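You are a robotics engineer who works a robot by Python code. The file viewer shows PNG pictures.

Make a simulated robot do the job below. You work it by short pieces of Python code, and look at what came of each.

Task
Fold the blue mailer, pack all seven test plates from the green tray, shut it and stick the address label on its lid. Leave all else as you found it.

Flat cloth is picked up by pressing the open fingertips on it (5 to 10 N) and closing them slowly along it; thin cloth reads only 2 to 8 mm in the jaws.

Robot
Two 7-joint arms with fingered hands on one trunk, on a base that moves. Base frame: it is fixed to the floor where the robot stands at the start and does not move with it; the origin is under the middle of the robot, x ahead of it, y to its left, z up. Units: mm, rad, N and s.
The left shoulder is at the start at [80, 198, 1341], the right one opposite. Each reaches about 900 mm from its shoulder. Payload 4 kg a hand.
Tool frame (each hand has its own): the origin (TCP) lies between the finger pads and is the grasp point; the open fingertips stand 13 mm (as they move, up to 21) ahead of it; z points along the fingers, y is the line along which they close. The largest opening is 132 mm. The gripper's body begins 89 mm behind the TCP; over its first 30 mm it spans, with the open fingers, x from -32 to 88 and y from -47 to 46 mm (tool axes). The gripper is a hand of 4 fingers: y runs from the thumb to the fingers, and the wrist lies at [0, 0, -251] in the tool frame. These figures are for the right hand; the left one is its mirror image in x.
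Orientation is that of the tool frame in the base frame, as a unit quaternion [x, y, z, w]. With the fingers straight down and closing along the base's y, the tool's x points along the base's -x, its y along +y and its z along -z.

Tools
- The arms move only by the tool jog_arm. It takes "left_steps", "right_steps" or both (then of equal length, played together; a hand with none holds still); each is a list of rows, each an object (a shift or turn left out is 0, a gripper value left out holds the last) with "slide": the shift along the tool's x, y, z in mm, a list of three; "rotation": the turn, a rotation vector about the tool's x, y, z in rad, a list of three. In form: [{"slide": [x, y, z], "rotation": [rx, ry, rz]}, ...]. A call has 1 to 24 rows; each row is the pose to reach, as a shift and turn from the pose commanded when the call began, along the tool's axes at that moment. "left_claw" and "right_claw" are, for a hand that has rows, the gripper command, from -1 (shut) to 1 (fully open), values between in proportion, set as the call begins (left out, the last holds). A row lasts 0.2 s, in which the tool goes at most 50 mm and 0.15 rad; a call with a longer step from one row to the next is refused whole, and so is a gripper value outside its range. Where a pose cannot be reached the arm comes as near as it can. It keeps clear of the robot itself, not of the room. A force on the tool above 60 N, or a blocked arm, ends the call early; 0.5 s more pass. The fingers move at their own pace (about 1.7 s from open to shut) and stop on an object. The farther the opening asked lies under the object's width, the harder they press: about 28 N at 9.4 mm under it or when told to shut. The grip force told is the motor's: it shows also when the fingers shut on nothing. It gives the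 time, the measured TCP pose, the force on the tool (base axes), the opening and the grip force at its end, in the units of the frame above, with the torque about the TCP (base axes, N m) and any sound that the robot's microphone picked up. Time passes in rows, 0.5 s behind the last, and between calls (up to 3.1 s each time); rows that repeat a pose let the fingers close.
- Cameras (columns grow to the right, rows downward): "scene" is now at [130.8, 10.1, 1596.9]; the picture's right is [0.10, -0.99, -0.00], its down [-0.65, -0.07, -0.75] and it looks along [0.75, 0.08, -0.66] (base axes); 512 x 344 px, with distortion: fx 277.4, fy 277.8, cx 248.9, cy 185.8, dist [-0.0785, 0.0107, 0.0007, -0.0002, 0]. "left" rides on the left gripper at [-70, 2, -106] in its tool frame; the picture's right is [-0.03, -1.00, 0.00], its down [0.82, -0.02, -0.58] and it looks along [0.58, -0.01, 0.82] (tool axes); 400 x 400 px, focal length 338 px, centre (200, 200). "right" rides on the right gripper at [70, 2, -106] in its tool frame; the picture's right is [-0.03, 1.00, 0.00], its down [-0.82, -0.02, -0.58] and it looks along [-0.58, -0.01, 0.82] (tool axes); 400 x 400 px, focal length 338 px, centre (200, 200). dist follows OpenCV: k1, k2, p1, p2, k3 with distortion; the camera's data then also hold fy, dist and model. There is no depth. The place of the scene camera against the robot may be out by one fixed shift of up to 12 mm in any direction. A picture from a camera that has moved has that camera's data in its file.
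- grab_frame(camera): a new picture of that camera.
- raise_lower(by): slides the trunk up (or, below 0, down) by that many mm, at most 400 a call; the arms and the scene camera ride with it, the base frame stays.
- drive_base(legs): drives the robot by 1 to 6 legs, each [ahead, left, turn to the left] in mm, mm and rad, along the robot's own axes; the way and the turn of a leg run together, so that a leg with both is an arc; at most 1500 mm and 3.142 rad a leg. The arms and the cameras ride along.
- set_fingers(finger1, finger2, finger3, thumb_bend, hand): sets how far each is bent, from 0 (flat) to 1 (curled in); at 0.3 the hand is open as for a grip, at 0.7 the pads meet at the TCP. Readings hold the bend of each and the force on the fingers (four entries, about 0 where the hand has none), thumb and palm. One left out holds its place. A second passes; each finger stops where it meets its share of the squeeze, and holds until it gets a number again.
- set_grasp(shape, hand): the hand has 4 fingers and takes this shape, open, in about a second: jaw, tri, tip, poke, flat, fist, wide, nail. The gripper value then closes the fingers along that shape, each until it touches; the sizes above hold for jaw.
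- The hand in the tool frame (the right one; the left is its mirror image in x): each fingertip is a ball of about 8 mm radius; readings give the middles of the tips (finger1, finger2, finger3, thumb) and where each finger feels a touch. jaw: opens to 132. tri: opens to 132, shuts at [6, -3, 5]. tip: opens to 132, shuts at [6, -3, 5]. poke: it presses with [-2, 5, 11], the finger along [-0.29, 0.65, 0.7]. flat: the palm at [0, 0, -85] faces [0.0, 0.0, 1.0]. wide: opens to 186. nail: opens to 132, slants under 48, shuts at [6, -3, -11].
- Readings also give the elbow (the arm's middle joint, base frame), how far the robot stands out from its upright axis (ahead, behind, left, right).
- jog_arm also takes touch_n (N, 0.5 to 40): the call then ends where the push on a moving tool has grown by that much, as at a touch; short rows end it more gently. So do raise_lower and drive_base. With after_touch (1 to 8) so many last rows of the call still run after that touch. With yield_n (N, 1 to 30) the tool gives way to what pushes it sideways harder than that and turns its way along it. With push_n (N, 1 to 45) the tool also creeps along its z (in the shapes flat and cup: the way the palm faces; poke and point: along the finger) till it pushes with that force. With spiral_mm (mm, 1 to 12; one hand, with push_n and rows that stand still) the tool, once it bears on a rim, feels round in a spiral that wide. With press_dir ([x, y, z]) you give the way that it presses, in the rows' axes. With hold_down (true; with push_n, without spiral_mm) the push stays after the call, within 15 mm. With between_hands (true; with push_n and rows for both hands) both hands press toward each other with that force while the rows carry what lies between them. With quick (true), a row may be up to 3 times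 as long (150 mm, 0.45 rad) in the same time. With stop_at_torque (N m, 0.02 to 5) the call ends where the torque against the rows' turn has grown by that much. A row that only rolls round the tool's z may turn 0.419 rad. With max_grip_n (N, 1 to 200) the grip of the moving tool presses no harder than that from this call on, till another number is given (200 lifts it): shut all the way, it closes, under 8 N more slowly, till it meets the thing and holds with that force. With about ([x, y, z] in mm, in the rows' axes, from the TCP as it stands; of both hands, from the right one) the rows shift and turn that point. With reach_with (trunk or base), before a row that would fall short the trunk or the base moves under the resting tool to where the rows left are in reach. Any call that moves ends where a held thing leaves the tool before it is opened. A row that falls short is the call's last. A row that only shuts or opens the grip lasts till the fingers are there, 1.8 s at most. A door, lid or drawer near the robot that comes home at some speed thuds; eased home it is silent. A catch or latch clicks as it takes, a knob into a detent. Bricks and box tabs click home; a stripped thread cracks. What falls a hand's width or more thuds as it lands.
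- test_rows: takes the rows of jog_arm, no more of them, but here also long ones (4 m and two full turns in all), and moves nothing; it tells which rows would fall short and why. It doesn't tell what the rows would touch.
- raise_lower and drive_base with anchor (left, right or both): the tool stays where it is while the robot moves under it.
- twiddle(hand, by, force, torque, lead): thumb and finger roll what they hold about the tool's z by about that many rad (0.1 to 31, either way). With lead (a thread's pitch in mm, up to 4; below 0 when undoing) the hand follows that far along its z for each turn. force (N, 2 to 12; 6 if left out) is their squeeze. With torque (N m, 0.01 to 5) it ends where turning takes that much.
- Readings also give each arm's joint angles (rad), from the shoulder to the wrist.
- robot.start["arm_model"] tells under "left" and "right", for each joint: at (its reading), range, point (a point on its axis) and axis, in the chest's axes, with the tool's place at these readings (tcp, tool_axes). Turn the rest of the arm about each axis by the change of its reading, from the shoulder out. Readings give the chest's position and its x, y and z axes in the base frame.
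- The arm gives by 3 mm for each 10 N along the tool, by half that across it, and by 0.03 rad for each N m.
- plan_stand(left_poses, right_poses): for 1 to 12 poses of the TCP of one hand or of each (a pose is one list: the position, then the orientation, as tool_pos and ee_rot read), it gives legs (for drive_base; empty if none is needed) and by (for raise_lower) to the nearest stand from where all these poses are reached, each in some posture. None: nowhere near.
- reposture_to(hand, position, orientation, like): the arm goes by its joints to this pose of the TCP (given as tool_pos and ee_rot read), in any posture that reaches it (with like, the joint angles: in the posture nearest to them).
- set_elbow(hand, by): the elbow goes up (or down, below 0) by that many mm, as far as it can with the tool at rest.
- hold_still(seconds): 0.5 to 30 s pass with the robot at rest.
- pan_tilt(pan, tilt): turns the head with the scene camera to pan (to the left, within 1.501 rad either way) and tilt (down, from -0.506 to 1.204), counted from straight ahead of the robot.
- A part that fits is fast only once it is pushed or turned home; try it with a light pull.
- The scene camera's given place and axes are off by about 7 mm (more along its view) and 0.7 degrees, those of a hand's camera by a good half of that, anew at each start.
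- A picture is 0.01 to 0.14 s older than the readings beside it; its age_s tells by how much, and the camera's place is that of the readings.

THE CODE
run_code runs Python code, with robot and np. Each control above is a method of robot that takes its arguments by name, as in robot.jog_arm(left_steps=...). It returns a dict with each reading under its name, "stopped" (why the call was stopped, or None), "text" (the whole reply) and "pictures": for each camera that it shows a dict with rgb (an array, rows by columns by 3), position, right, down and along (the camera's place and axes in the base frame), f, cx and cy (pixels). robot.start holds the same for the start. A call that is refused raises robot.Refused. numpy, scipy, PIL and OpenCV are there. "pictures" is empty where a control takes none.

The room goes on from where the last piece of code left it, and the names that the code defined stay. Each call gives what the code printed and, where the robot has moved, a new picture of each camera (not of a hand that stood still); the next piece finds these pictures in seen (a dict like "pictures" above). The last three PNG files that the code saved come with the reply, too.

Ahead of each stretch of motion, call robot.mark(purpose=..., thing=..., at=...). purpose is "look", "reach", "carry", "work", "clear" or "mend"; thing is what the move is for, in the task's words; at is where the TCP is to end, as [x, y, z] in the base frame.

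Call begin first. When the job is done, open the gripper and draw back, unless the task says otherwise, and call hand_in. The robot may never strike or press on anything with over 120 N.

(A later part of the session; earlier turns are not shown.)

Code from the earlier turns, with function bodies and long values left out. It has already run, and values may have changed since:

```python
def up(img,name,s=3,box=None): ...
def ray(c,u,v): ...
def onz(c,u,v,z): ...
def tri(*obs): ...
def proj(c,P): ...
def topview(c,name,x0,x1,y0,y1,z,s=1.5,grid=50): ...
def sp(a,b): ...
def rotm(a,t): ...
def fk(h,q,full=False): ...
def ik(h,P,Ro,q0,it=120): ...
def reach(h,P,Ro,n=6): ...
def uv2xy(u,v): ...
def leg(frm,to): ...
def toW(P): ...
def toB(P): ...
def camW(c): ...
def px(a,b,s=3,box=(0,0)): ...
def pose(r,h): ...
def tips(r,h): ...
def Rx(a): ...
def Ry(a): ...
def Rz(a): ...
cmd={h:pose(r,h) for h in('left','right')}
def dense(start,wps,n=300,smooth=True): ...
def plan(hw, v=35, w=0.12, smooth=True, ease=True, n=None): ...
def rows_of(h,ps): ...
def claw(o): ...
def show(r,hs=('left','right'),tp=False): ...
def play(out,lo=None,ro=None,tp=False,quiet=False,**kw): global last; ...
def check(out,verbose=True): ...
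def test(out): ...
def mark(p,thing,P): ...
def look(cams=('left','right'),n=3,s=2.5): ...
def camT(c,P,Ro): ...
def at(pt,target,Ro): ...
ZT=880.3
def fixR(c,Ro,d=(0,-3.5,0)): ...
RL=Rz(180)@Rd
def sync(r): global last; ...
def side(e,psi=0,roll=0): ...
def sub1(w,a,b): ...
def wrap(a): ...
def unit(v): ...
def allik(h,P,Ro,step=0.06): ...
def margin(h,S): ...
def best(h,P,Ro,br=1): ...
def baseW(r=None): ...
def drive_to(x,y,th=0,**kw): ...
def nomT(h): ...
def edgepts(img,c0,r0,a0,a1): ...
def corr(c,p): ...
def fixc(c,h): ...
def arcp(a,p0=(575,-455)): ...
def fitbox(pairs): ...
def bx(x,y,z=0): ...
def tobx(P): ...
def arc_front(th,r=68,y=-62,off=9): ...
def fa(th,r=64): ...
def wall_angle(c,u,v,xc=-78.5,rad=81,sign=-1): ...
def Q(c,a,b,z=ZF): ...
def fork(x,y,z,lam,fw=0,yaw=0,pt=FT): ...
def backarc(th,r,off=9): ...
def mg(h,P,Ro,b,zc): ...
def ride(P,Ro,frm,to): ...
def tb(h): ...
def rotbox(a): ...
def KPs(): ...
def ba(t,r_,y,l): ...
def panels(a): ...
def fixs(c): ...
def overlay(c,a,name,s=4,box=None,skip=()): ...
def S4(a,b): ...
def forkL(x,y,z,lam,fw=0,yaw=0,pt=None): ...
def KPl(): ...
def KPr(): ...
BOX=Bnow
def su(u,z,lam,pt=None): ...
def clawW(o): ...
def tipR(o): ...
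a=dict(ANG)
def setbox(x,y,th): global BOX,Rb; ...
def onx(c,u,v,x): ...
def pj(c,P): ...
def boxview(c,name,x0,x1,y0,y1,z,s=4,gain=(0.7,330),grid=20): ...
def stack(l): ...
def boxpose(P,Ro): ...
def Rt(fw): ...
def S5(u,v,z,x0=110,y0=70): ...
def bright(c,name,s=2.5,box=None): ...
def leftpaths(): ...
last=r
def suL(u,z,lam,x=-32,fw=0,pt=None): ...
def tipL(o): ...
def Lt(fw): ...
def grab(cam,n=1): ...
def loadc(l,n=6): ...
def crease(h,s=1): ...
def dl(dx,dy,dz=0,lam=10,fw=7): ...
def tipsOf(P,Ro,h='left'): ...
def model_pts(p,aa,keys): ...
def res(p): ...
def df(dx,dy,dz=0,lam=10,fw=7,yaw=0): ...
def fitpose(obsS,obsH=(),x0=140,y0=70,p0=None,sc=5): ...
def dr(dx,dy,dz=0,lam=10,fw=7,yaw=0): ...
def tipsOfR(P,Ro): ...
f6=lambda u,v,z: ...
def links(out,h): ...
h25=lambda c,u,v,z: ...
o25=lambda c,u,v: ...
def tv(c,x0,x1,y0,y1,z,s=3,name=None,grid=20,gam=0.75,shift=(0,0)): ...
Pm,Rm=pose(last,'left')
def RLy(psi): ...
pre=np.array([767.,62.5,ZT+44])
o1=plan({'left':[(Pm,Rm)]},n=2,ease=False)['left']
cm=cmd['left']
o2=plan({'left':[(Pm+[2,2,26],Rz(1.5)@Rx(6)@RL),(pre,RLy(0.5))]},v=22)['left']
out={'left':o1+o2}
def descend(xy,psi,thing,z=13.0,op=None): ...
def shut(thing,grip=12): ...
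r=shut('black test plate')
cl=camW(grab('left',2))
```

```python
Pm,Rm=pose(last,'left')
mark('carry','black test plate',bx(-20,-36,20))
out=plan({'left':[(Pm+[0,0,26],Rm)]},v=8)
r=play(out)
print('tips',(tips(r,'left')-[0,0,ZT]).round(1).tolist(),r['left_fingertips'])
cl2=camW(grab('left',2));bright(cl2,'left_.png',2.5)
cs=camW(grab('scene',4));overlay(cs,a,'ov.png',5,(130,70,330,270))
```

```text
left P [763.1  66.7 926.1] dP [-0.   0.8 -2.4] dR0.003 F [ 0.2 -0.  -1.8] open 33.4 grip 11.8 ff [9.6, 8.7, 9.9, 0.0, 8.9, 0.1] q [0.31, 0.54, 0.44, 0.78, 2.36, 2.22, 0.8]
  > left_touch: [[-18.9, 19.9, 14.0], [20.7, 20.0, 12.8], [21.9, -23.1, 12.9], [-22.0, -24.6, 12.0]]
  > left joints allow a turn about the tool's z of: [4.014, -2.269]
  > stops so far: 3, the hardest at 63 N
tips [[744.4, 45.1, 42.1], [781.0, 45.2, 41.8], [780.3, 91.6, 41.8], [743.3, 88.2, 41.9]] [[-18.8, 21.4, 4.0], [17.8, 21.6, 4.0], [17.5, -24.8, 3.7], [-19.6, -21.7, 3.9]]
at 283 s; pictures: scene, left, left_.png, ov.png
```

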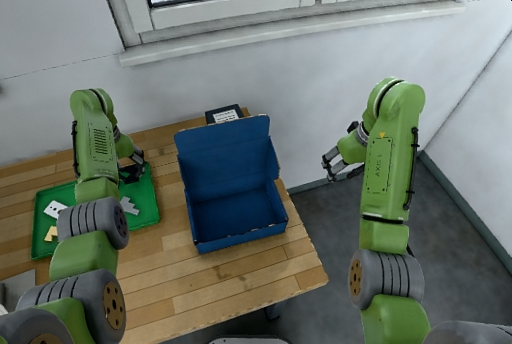

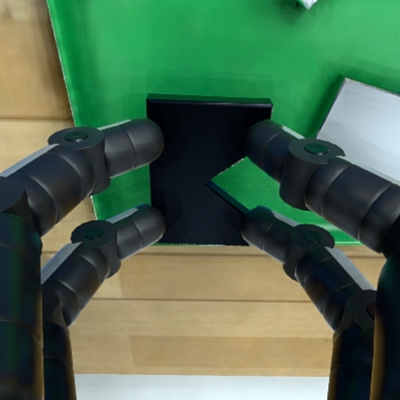

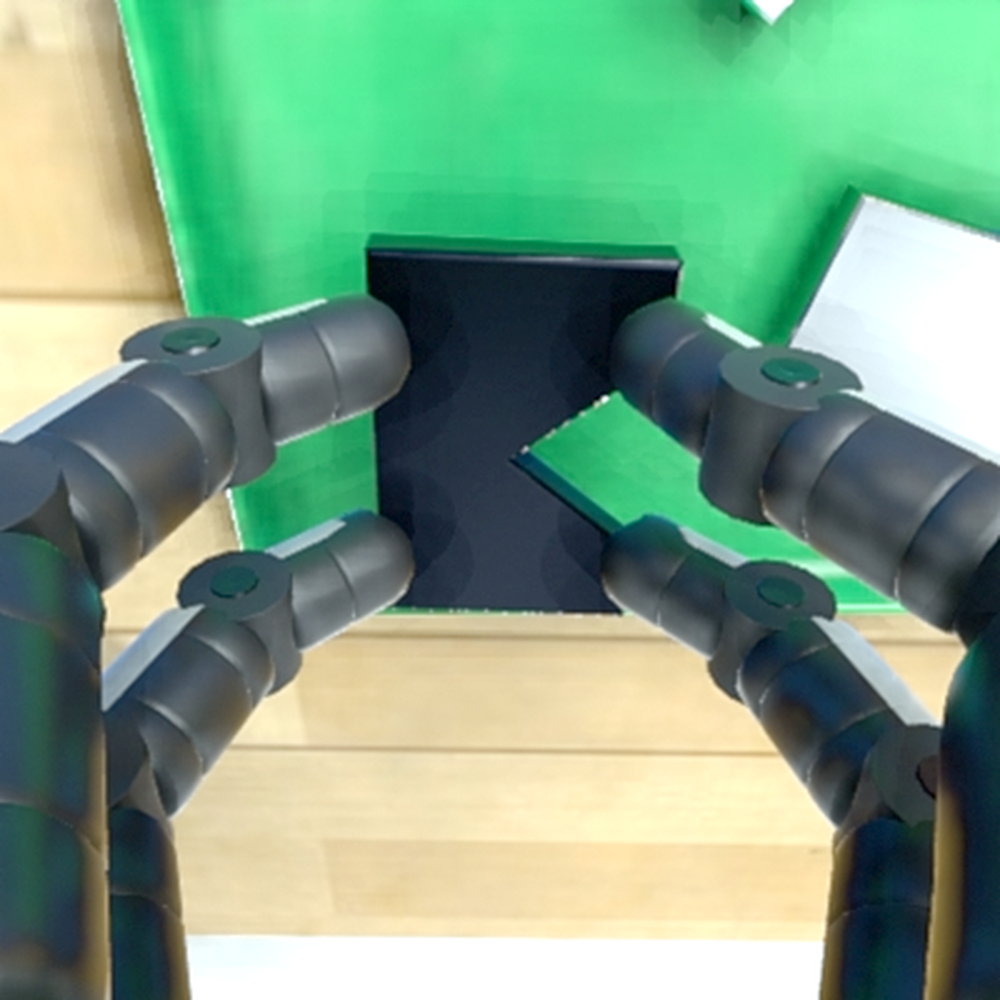

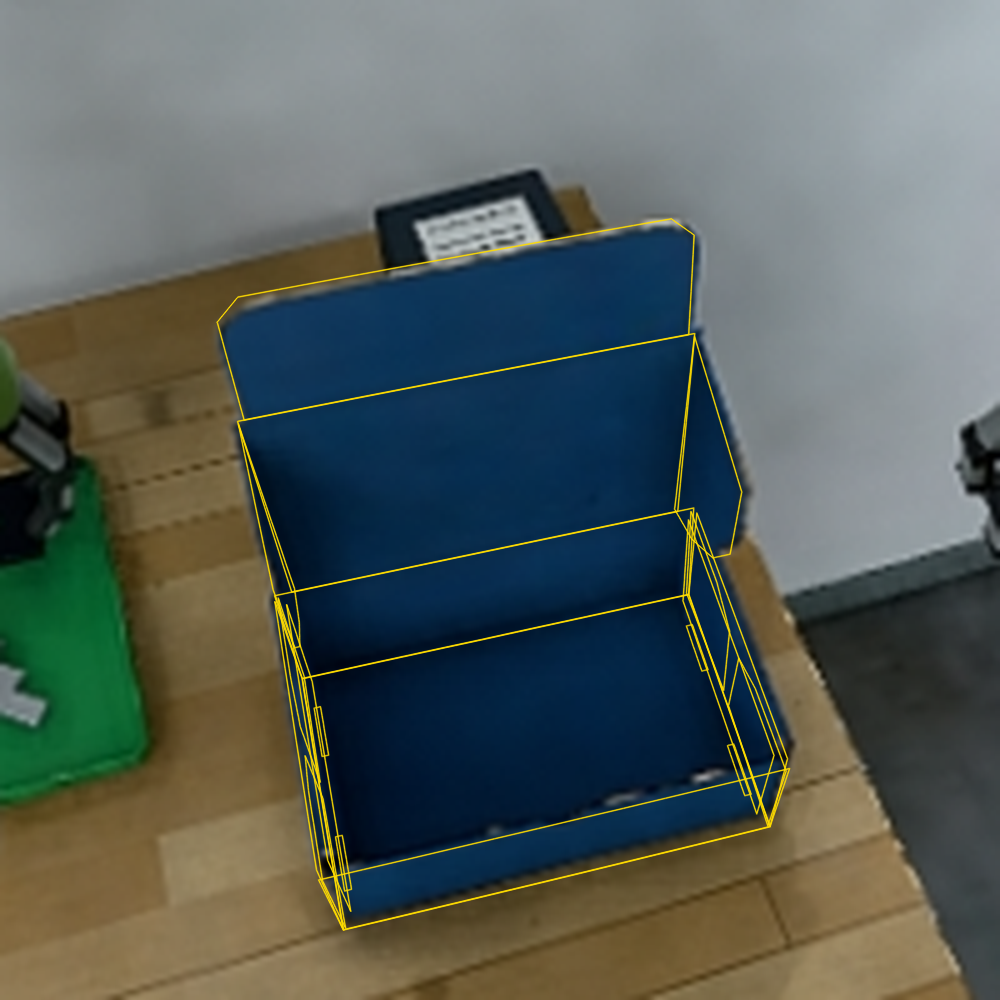

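```python
setbox(540.5,-200,-3.6)
def to_box(y,ztcp,psi0,x=-20,first=None,v=42):
    P0=cmd['left'][0];pb=BOX[2]
    S=tobx(P0);mid=np.array([25,max(222,min(S[1]-20,222+0.25*(S[1]-222))),0])
    d1=np.linalg.norm((mid-S)[:2]);ps=lambda f: psi0+(pb-psi0)*f
    q1=S+(mid-S)*min(0.3,50/d1);q1[2]=max(S[2]+22,66);mid[2]=116
    W=[] if first is None else [first]
    W+=[(bx(*q1),RLy(ps(0.2))),(bx(*mid),Rz(ps(0.8))@Ry(-2)@RL),(bx(-33,160,122),Lt(4)),(bx(-33,max(y+28,40),120),Lt(3)),(bx(x-4,y+2,88),Lt(1)),(bx(x,y,ztcp),Lt(0))]
    return plan({'left':W},v=v,w=0.14)
out=to_box(-35,36,0.6);res_=check(out);t=test(out)
print([tobx(p[0]).round(0).tolist() for p in out['left']])
```

```text
left 15 rows, worst ik 0.2 q end [-0.47, 0.02, 0.64, 1.29, 2.11, 2.56, 1.26]
every row is in reach
left fingertips at the last pose, as now bent (base frame): [[564.0, 135.0, 911.0], [570.0, 99.0, 911.0], [615.0, 107.0, 911.0], [607.0, 143.0, 911.0]]
[[188.0, 275.0, 56.0], [153.0, 267.0, 72.0], [116.0, 259.0, 87.0], [78.0, 252.0, 101.0], [43.0, 243.0, 113.0], [12.0, 228.0, 118.0], [-17.0, 197.0, 121.0], [-33.0, 161.0, 122.0], [-35.0, 124.0, 122.0], [-35.0, 84.0, 121.0], [-33.0, 44.0, 120.0], [-29.0, 1.0, 112.0], [-24.0, -32.0, 92.0], [-22.0, -35.0, 59.0], [-20.0, -35.0, 36.0]]
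at 283 s; pictures: scene
```

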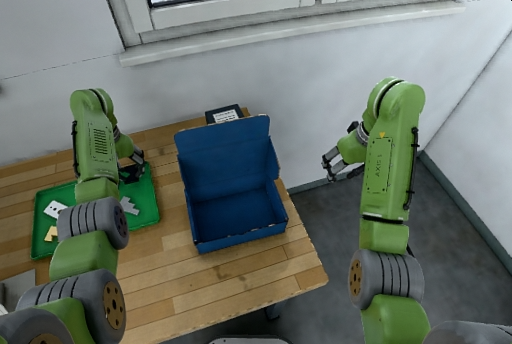

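```python
mark('carry','black test plate',bx(-20,-35,21))
r=play(out)
def lower(dz,tn=2.0):
    P,Ro=cmd['left']
    out=plan({'left':[(P-[0,0,dz],Ro)]},v=5,ease=False)
    r=play(out,touch_n=tn,quiet=True)
    print('TCP box',tobx(pose(r,'left')[0]).round(1),r['left_force']);return r
if not r['stopped']: r=lower(22)
cl=camW(grab('left',2));bright(cl,'left_.png',2.5)
cs=camW(grab('scene',4));overlay(cs,a,'ov.png',5,(130,70,330,270))
tv(cs,570,840,-10,400,9.5,3,'tv.png');
```

```text
left P [ 518.5 -232.5  915.2] dP [ 0.1  1.2 -1.1] dR0.007 F [-0.3 -0.2 -1.6] open 33.3 grip 11.8 ff [7.8, 7.8, 8.4, 0.1, 7.3, 0.0] q [-0.46, 0.05, 0.57, 1.35, 2.08, 2.59, 1.23]
  > left_touch: [[-22.7, 20.3, 13.3], [23.3, 21.1, 13.6], [22.9, -23.4, 12.4], [-22.6, -23.6, 12.9]]
  > left joints allow a turn about the tool's z of: [4.538, -1.745]
  > stops so far: 3, the hardest at 63 N
STOPPED: stopped in row 5 (left hand): the force on the tool changed by as much as was asked; the commanded pose now lies on the row's line, as far along as the tool got
left P [ 518.8 -231.4  903.8] dP [0. 0. 0.] dR0.000 F [-0.1  0.4 -0.8] open 33.7 grip 11.6 ff [8.4, 8.0, 8.7, 0.0, 7.3, 0.0] q [-0.46, 0.07, 0.52, 1.36, 2.13, 2.53, 1.28]
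  > left_touch: [[-22.4, 19.5, 12.1], [23.3, 20.6, 13.7], [21.3, -23.8, 13.0], [-22.2, -23.6, 13.0]]
  > left joints allow a turn about the tool's z of: [4.538, -1.745]
  > stops so far: 3, the hardest at 63 N
  > stopped in row 5 (left hand): the force on the tool changed by as much as was asked; the commanded pose now lies on the row's line, as far along as the tool got
TCP box [-19.7 -32.7  23.5] [0.4, 0.2, -0.8]
at 288 s; pictures: scene, left, left_.png, ov.png, tv.png
```

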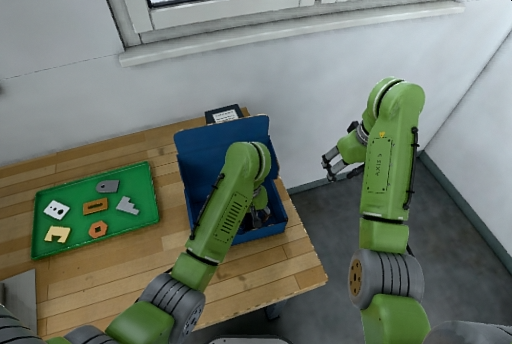

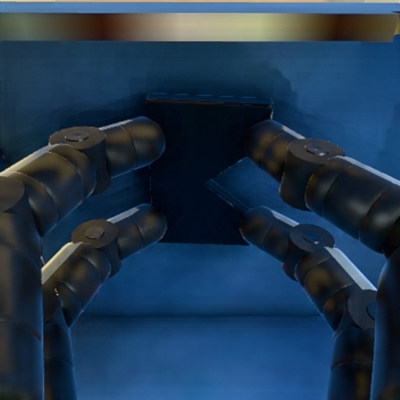

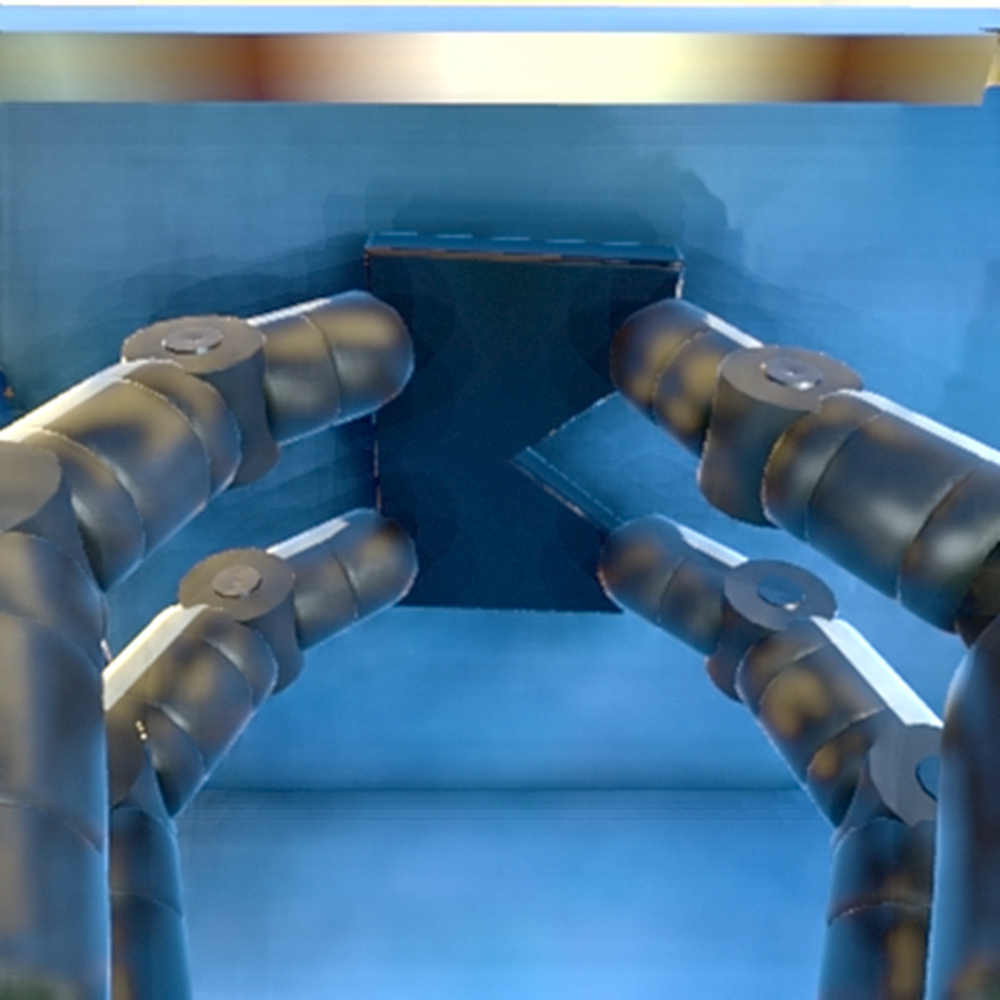

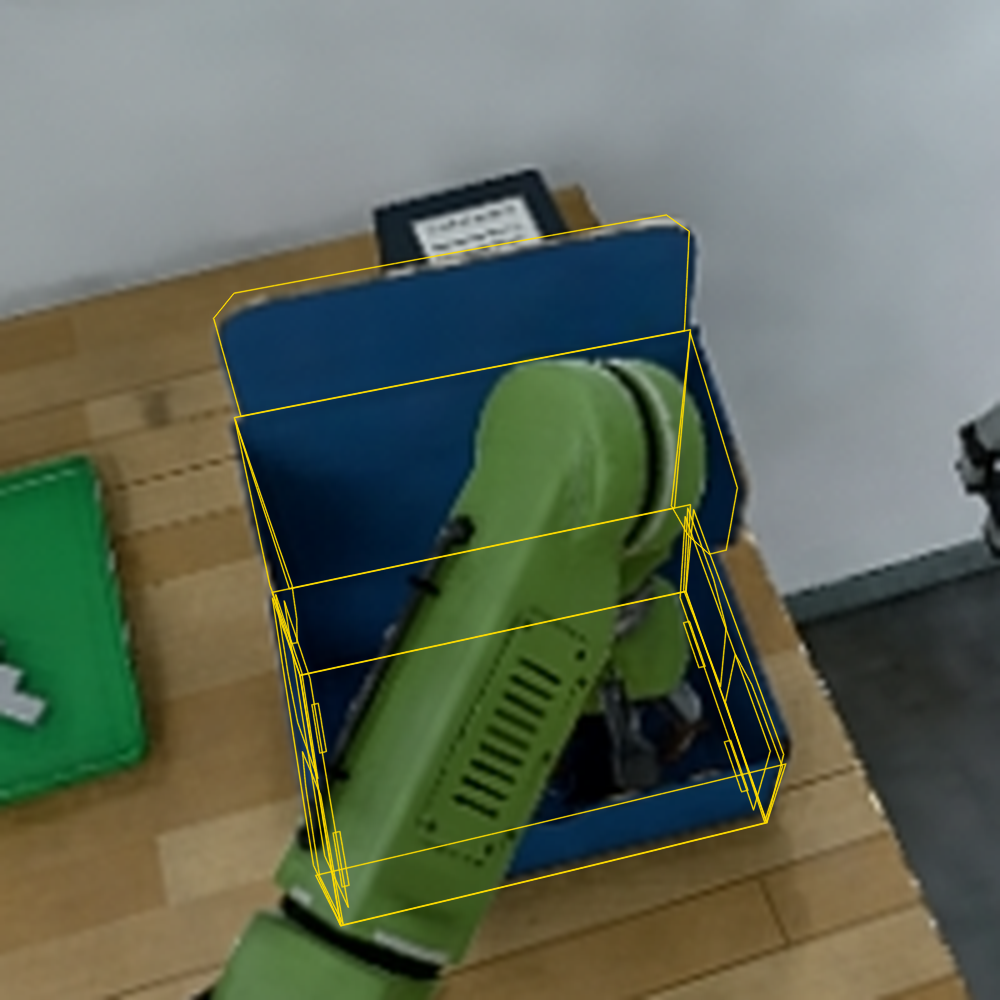

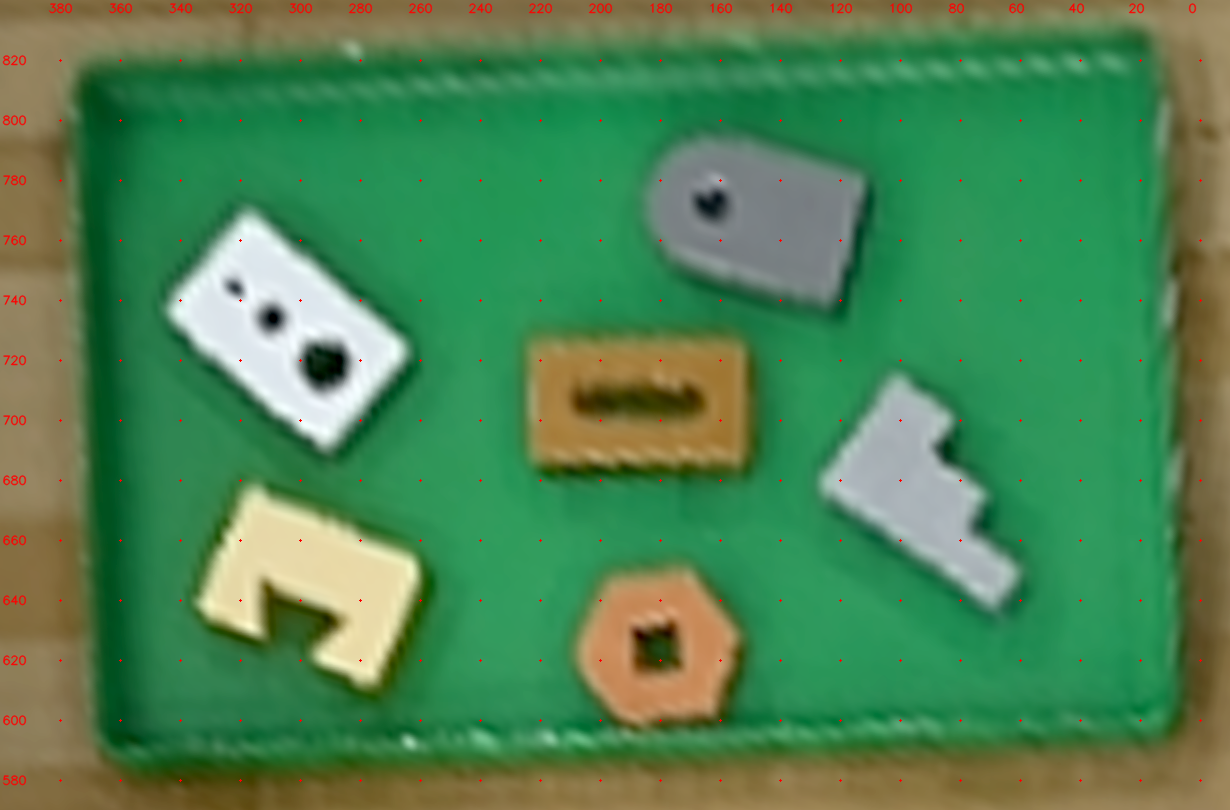

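```python
def to_tray(xy,psi,v=44,hold=2,z=44):
    P0,R0=cmd['left'];S=tobx(P0);pb=BOX[2];T=tobx(np.array([xy[0],xy[1],ZT+z]))
    ps=lambda f: pb+(psi-pb)*f
    mid=np.array([22,max(226,min(T[1]-25,226+0.25*(T[1]-226))),108])
    q=T+(mid-T)*min(0.3,45/np.linalg.norm((mid-T)[:2]));q[2]=68
    W=[(bx(S[0]-3,S[1]+1,max(S[2]+30,78)),Lt(1)),(bx(-33,max(S[1]+30,40),114),Lt(3)),(bx(-33,160,116),Lt(4)),(bx(*mid),Rz(ps(0.22))@Ry(-2)@RL),(bx(*q),RLy(ps(0.82))),(bx(*T),RLy(psi))]
    o=plan({'left':W},v=v,w=0.142)
    o['left']=[cmd['left']]*hold+o['left'];return o
def handview(xy,z=9.7,half=60):
    global cl
    cl=camW(grab('left',3));x,y=np.round(np.array(xy)/10)*10
    tv(fixc(cl,'left'),x-half,x+half,y-half,y+half,z,7,'tv.png',grid=10)
out=to_tray((698,189),90);res_=check(out);t=test(out)
print([tobx(p[0]).round(0).tolist() for p in out['left']])
assert res_['left']<2 and 'every row' in t['text']
mark('reach','orange slotted test plate',np.array([698,189,ZT+19]))
r=play(out,lo=clawW(53))
handview((698,189))
cs=camW(grab('scene',3));overlay(cs,a,'ov.png',5,(130,70,330,270))
```

```text
left 21 rows, worst ik 0.1 q end [0.55, 0.39, 0.33, 1.19, 2.18, 2.47, 1.94]
every row is in reach
left fingertips at the last pose, as now bent (base frame): [[1026.0, 17.0, 920.0], [1061.0, 26.0, 920.0], [1050.0, 69.0, 920.0], [1016.0, 59.0, 920.0]]
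[[-20.0, -33.0, 24.0], [-20.0, -33.0, 24.0], [-21.0, -33.0, 49.0], [-24.0, -30.0, 84.0], [-30.0, 9.0, 108.0], [-34.0, 54.0, 114.0], [-35.0, 98.0, 115.0], [-34.0, 141.0, 116.0], [-28.0, 183.0, 116.0], [-7.0, 226.0, 113.0], [17.0, 262.0, 109.0], [32.0, 283.0, 105.0], [45.0, 299.0, 101.0], [56.0, 312.0, 96.0], [66.0, 324.0, 91.0], [77.0, 335.0, 85.0], [87.0, 346.0, 78.0], [99.0, 359.0, 71.0], [112.0, 374.0, 62.0], [126.0, 390.0, 50.0], [133.0, 398.0, 44.0]]
left P [699.2 189.5 923.5] dP [ 1.2  0.5 -0.8] dR0.004 F [0.7 0.2 0.4] open 54.1 grip 0.0 ff [0.0, 0.0, 0.0, 0.0, 0.0, 0.0] q [0.55, 0.44, 0.22, 1.28, 2.14, 2.52, 1.91]
  > left joints allow a turn about the tool's z of: [5.236, -1.047]
  > stops so far: 3, the hardest at 63 N
at 295 s; pictures: scene, left, tv.png, ov.png
```

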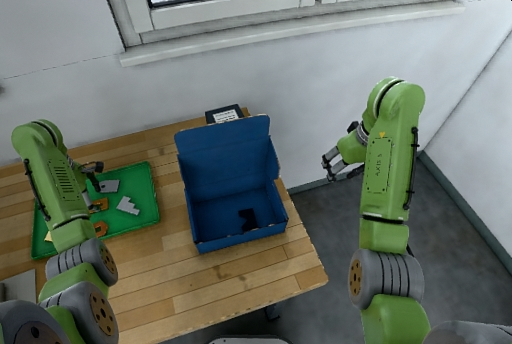

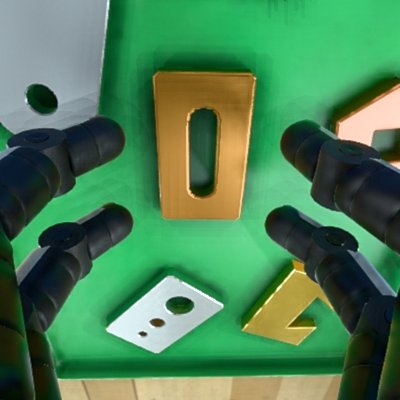

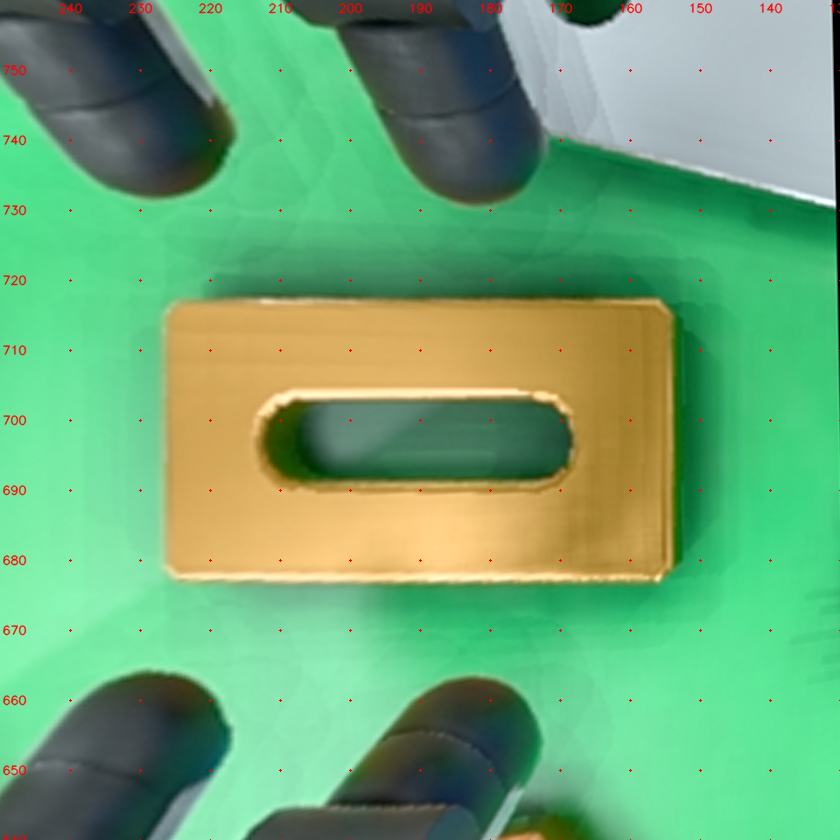

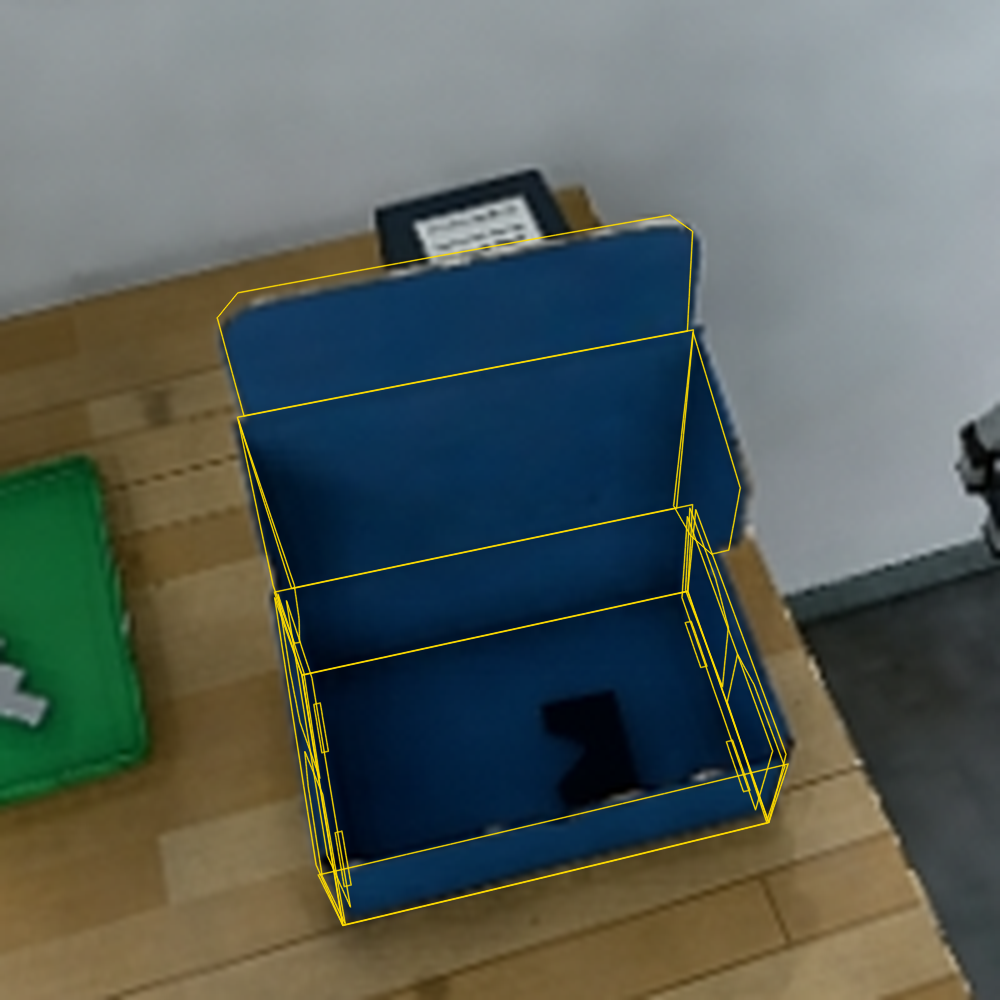

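```python
def pick(xy,psi,thing,op=None):
    r=descend(xy,psi,thing,op=op)
    zt=pose(r,'left')[0][2]-ZT
    if not (r['stopped'] and zt<22): print('!! no floor touch',zt);return None
    r=shut(thing)
    global HOLD
    HOLD=pose(r,'left')[0][2]-ZT-3.7
    print('plate bottom below TCP',round(HOLD,1));return r
r=pick((697.2,191.5),90,'orange slotted test plate',op=49)
cl=camW(grab('left',2));bright(cl,'left_.png',2.5)
```

```text
STOPPED: stopped in row 7 (left hand): the force on the tool changed by as much as was asked; the commanded pose now lies on the row's line, as far along as the tool got
left P [696.8 189.3 898.5] dP [0. 0. 0.] dR0.000 F [ 0.3 -0.4  1.1] open 48.7 grip 0.0 ff [0.5, 0.0, 0.5, 0.0, 0.1, 0.1] q [0.55, 0.45, 0.16, 1.27, 2.23, 2.4, 1.99]
  > left_touch: [[-19.6, 32.5, 14.4], -, [18.8, -33.0, 15.5], -]
  > left joints allow a turn about the tool's z of: [5.236, -1.047]
  > stops so far: 3, the hardest at 63 N
  > stopped in row 7 (left hand): the force on the tool changed by as much as was asked; the commanded pose now lies on the row's line, as far along as the tool got
tips [[728.8, 171.8, 13.3], [729.4, 207.7, 13.1], [663.6, 207.0, 13.7], [664.7, 171.5, 13.2]]
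left P [697.7 190.2 902.7] dP [0. 0. 0.] dR0.000 F [ 0.7 -0.4  1.7] open 29.4 grip 12.3 ff [9.9, 10.6, 8.5, 0.0, 9.3, 0.1] q [0.55, 0.45, 0.16, 1.28, 2.22, 2.42, 1.98]
  > left_touch: [[-17.7, 19.3, 12.0], [19.6, 20.7, 11.9], [17.8, -19.6, 13.1], [-19.2, -20.1, 11.9]]
  > left joints allow a turn about the tool's z of: [5.236, -1.047]
  > stops so far: 3, the hardest at 63 N
tips [[718.6, 172.4, 18.2], [718.7, 208.1, 18.7], [676.4, 208.3, 17.7], [679.8, 172.7, 18.9]]
plate bottom below TCP 18.7
at 298 s; pictures: scene, left, left_.png
```

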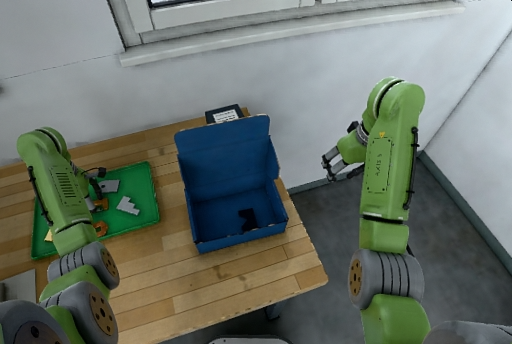

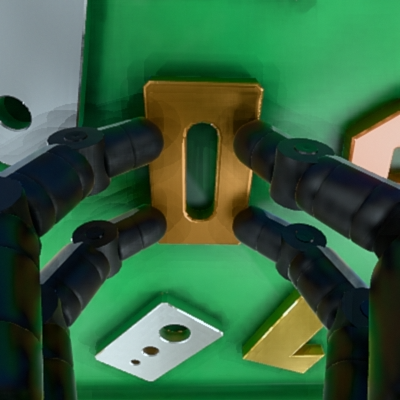

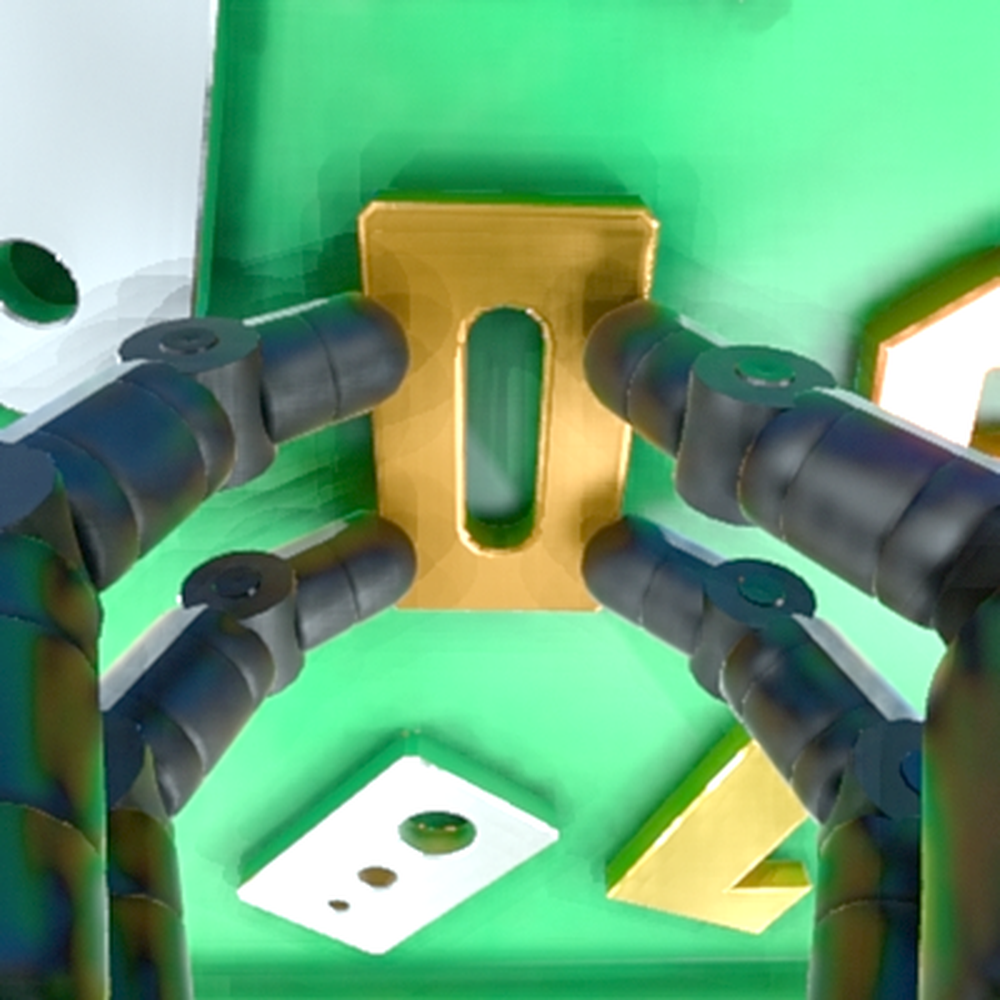

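```python
def carry(y,ztop,psi0,thing,x=-20,v=42):
    # ztop: height of the surface on which the plate is to lie
    Pm,Rm=pose(last,'left');cm=cmd['left']
    lift=[(cm[0]+[0,0,d],cm[1]) for d in(6,15,27)]
    cmd['left']=lift[-1];out=to_box(y,ztop+HOLD+10,psi0,x=x,v=v);cmd['left']=cm
    out['left']=lift+out['left']
    res_=check(out);t=robot.test_rows(left_steps=rows_of('left',[out['left'][i] for i in np.unique(np.linspace(0,len(out['left'])-1,min(24,len(out['left']))).round().astype(int))]))
    if res_['left']>2 or 'every row' not in t['text']: print(t['text']);return None
    mark('carry',thing,bx(x,y,ztop+HOLD))
    r=play(out)
    if r['stopped']: return r
    r=lower(18,2.5)
    print('surface at',round(tobx(pose(r,'left')[0])[2]-HOLD,1));return r
r=carry(36,4.5,90,'orange slotted test plate')
cl=camW(grab('left',2));bright(cl,'left_.png',2.5)
cs=camW(grab('scene',4));tv(cs,570,840,-10,400,9.5,3,'tv.png');
```

```text
left 21 rows, worst ik 0.1 q end [-0.33, -0.17, 0.76, 1.37, 2.08, 2.59, 1.09]
left P [ 521.4 -162.7  912.3] dP [-1.4  0.1 -1.2] dR0.003 F [-0.8 -0.5 -1.2] open 28.0 grip 11.3 ff [7.5, 7.6, 8.4, 0.0, 6.6, 0.0] q [-0.33, -0.14, 0.7, 1.44, 2.05, 2.63, 1.06]
  > left_touch: [[-17.0, 19.7, 12.7], [19.0, 19.7, 12.6], [16.9, -19.7, 13.2], [-19.0, -19.5, 13.2]]
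  > left joints allow a turn about the tool's z of: [4.363, -2.094]
  > stops so far: 3, the hardest at 63 N
STOPPED: stopped in row 4 (left hand): the force on the tool changed by as much as was asked; the commanded pose now lies on the row's line, as far along as the tool got
left P [ 521.4 -162.5  901.9] dP [0. 0. 0.] dR0.000 F [-0.6 -0.1 -0.4] open 27.8 grip 12.2 ff [8.1, 7.9, 8.7, 0.0, 6.9, 0.1] q [-0.33, -0.13, 0.65, 1.45, 2.09, 2.59, 1.1]
  > left_touch: [[-16.4, 20.5, 13.2], [18.9, 20.1, 13.2], [17.1, -20.2, 12.0], [-19.2, -20.3, 13.9]]
  > left joints allow a turn about the tool's z of: [4.363, -2.094]
  > stops so far: 3, the hardest at 63 N
  > stopped in row 4 (left hand): the force on the tool changed by as much as was asked; the commanded pose now lies on the row's line, as far along as the tool got
TCP box [-21.4  36.3  21.6] [-0.2, 0.6, -0.4]
surface at 2.9
at 305 s; pictures: scene, left, left_.png, tv.png
```

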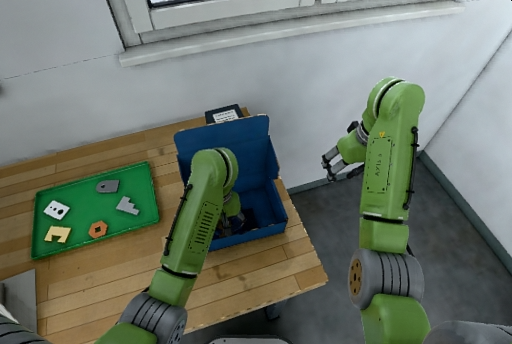

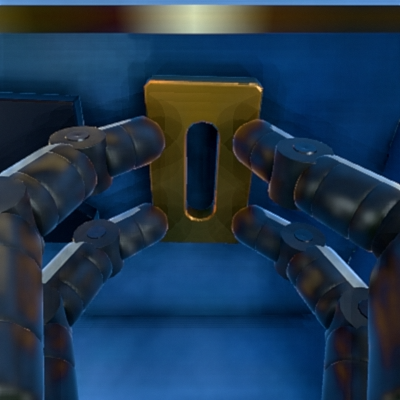

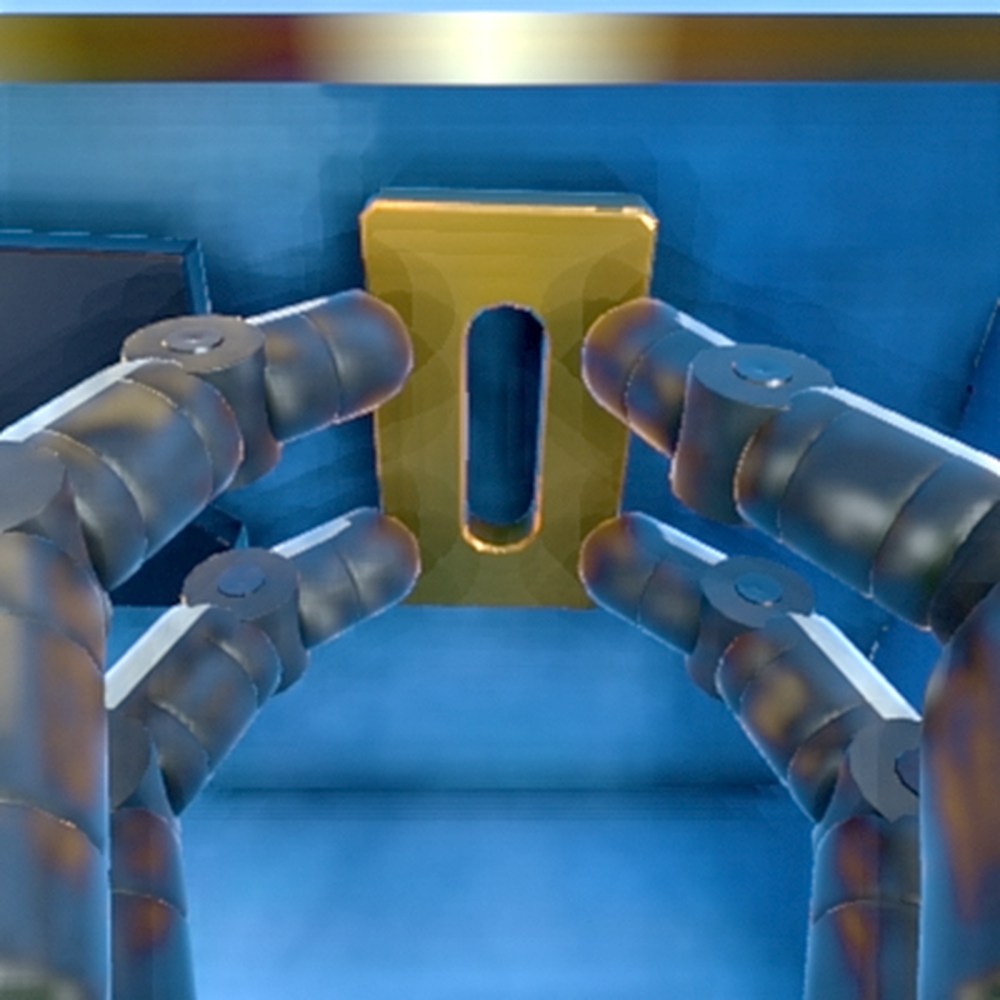

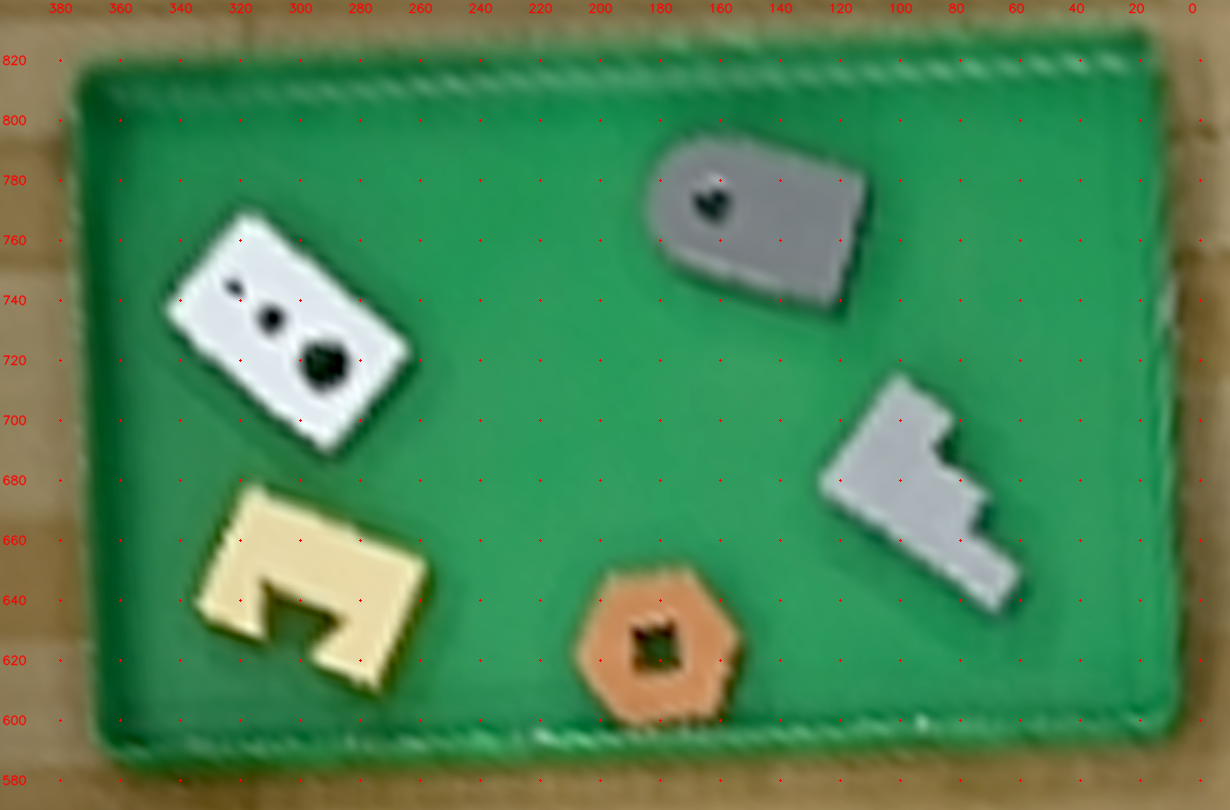

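```python
def fetch(xy,psi,thing,op):
    out=to_tray(xy,psi);res_=check(out)
    t=robot.test_rows(left_steps=rows_of('left',[out['left'][i] for i in np.unique(np.linspace(0,len(out['left'])-1,min(24,len(out['left']))).round().astype(int))]))
    if res_['left']>2 or 'every row' not in t['text']: print(t['text']);return None
    mark('reach',thing,np.array([xy[0],xy[1],ZT+19]))
    r=play(out,lo=clawW(op))
    handview(xy);return r
r=fetch((755.5,144),77,'grey round-ended test plate',54)
cs=camW(grab('scene',3));overlay(cs,a,'ov.png',5,(130,70,330,270))
```

```text
left 18 rows, worst ik 0.2 q end [0.45, 0.6, 0.23, 0.97, 2.32, 2.27, 1.96]
left P [754.4 144.1 924. ] dP [-1.1  0.1 -0.3] dR0.003 F [ 0.6 -1.   0.1] open 54.0 grip 0.1 ff [0.1, 0.0, 0.0, 0.0, 0.1, 0.1] q [0.45, 0.64, 0.15, 1.04, 2.3, 2.31, 1.94]
  > left joints allow a turn about the tool's z of: [5.061, -1.047]
  > stops so far: 3, the hardest at 63 N
at 311 s; pictures: scene, left, tv.png, ov.png
```

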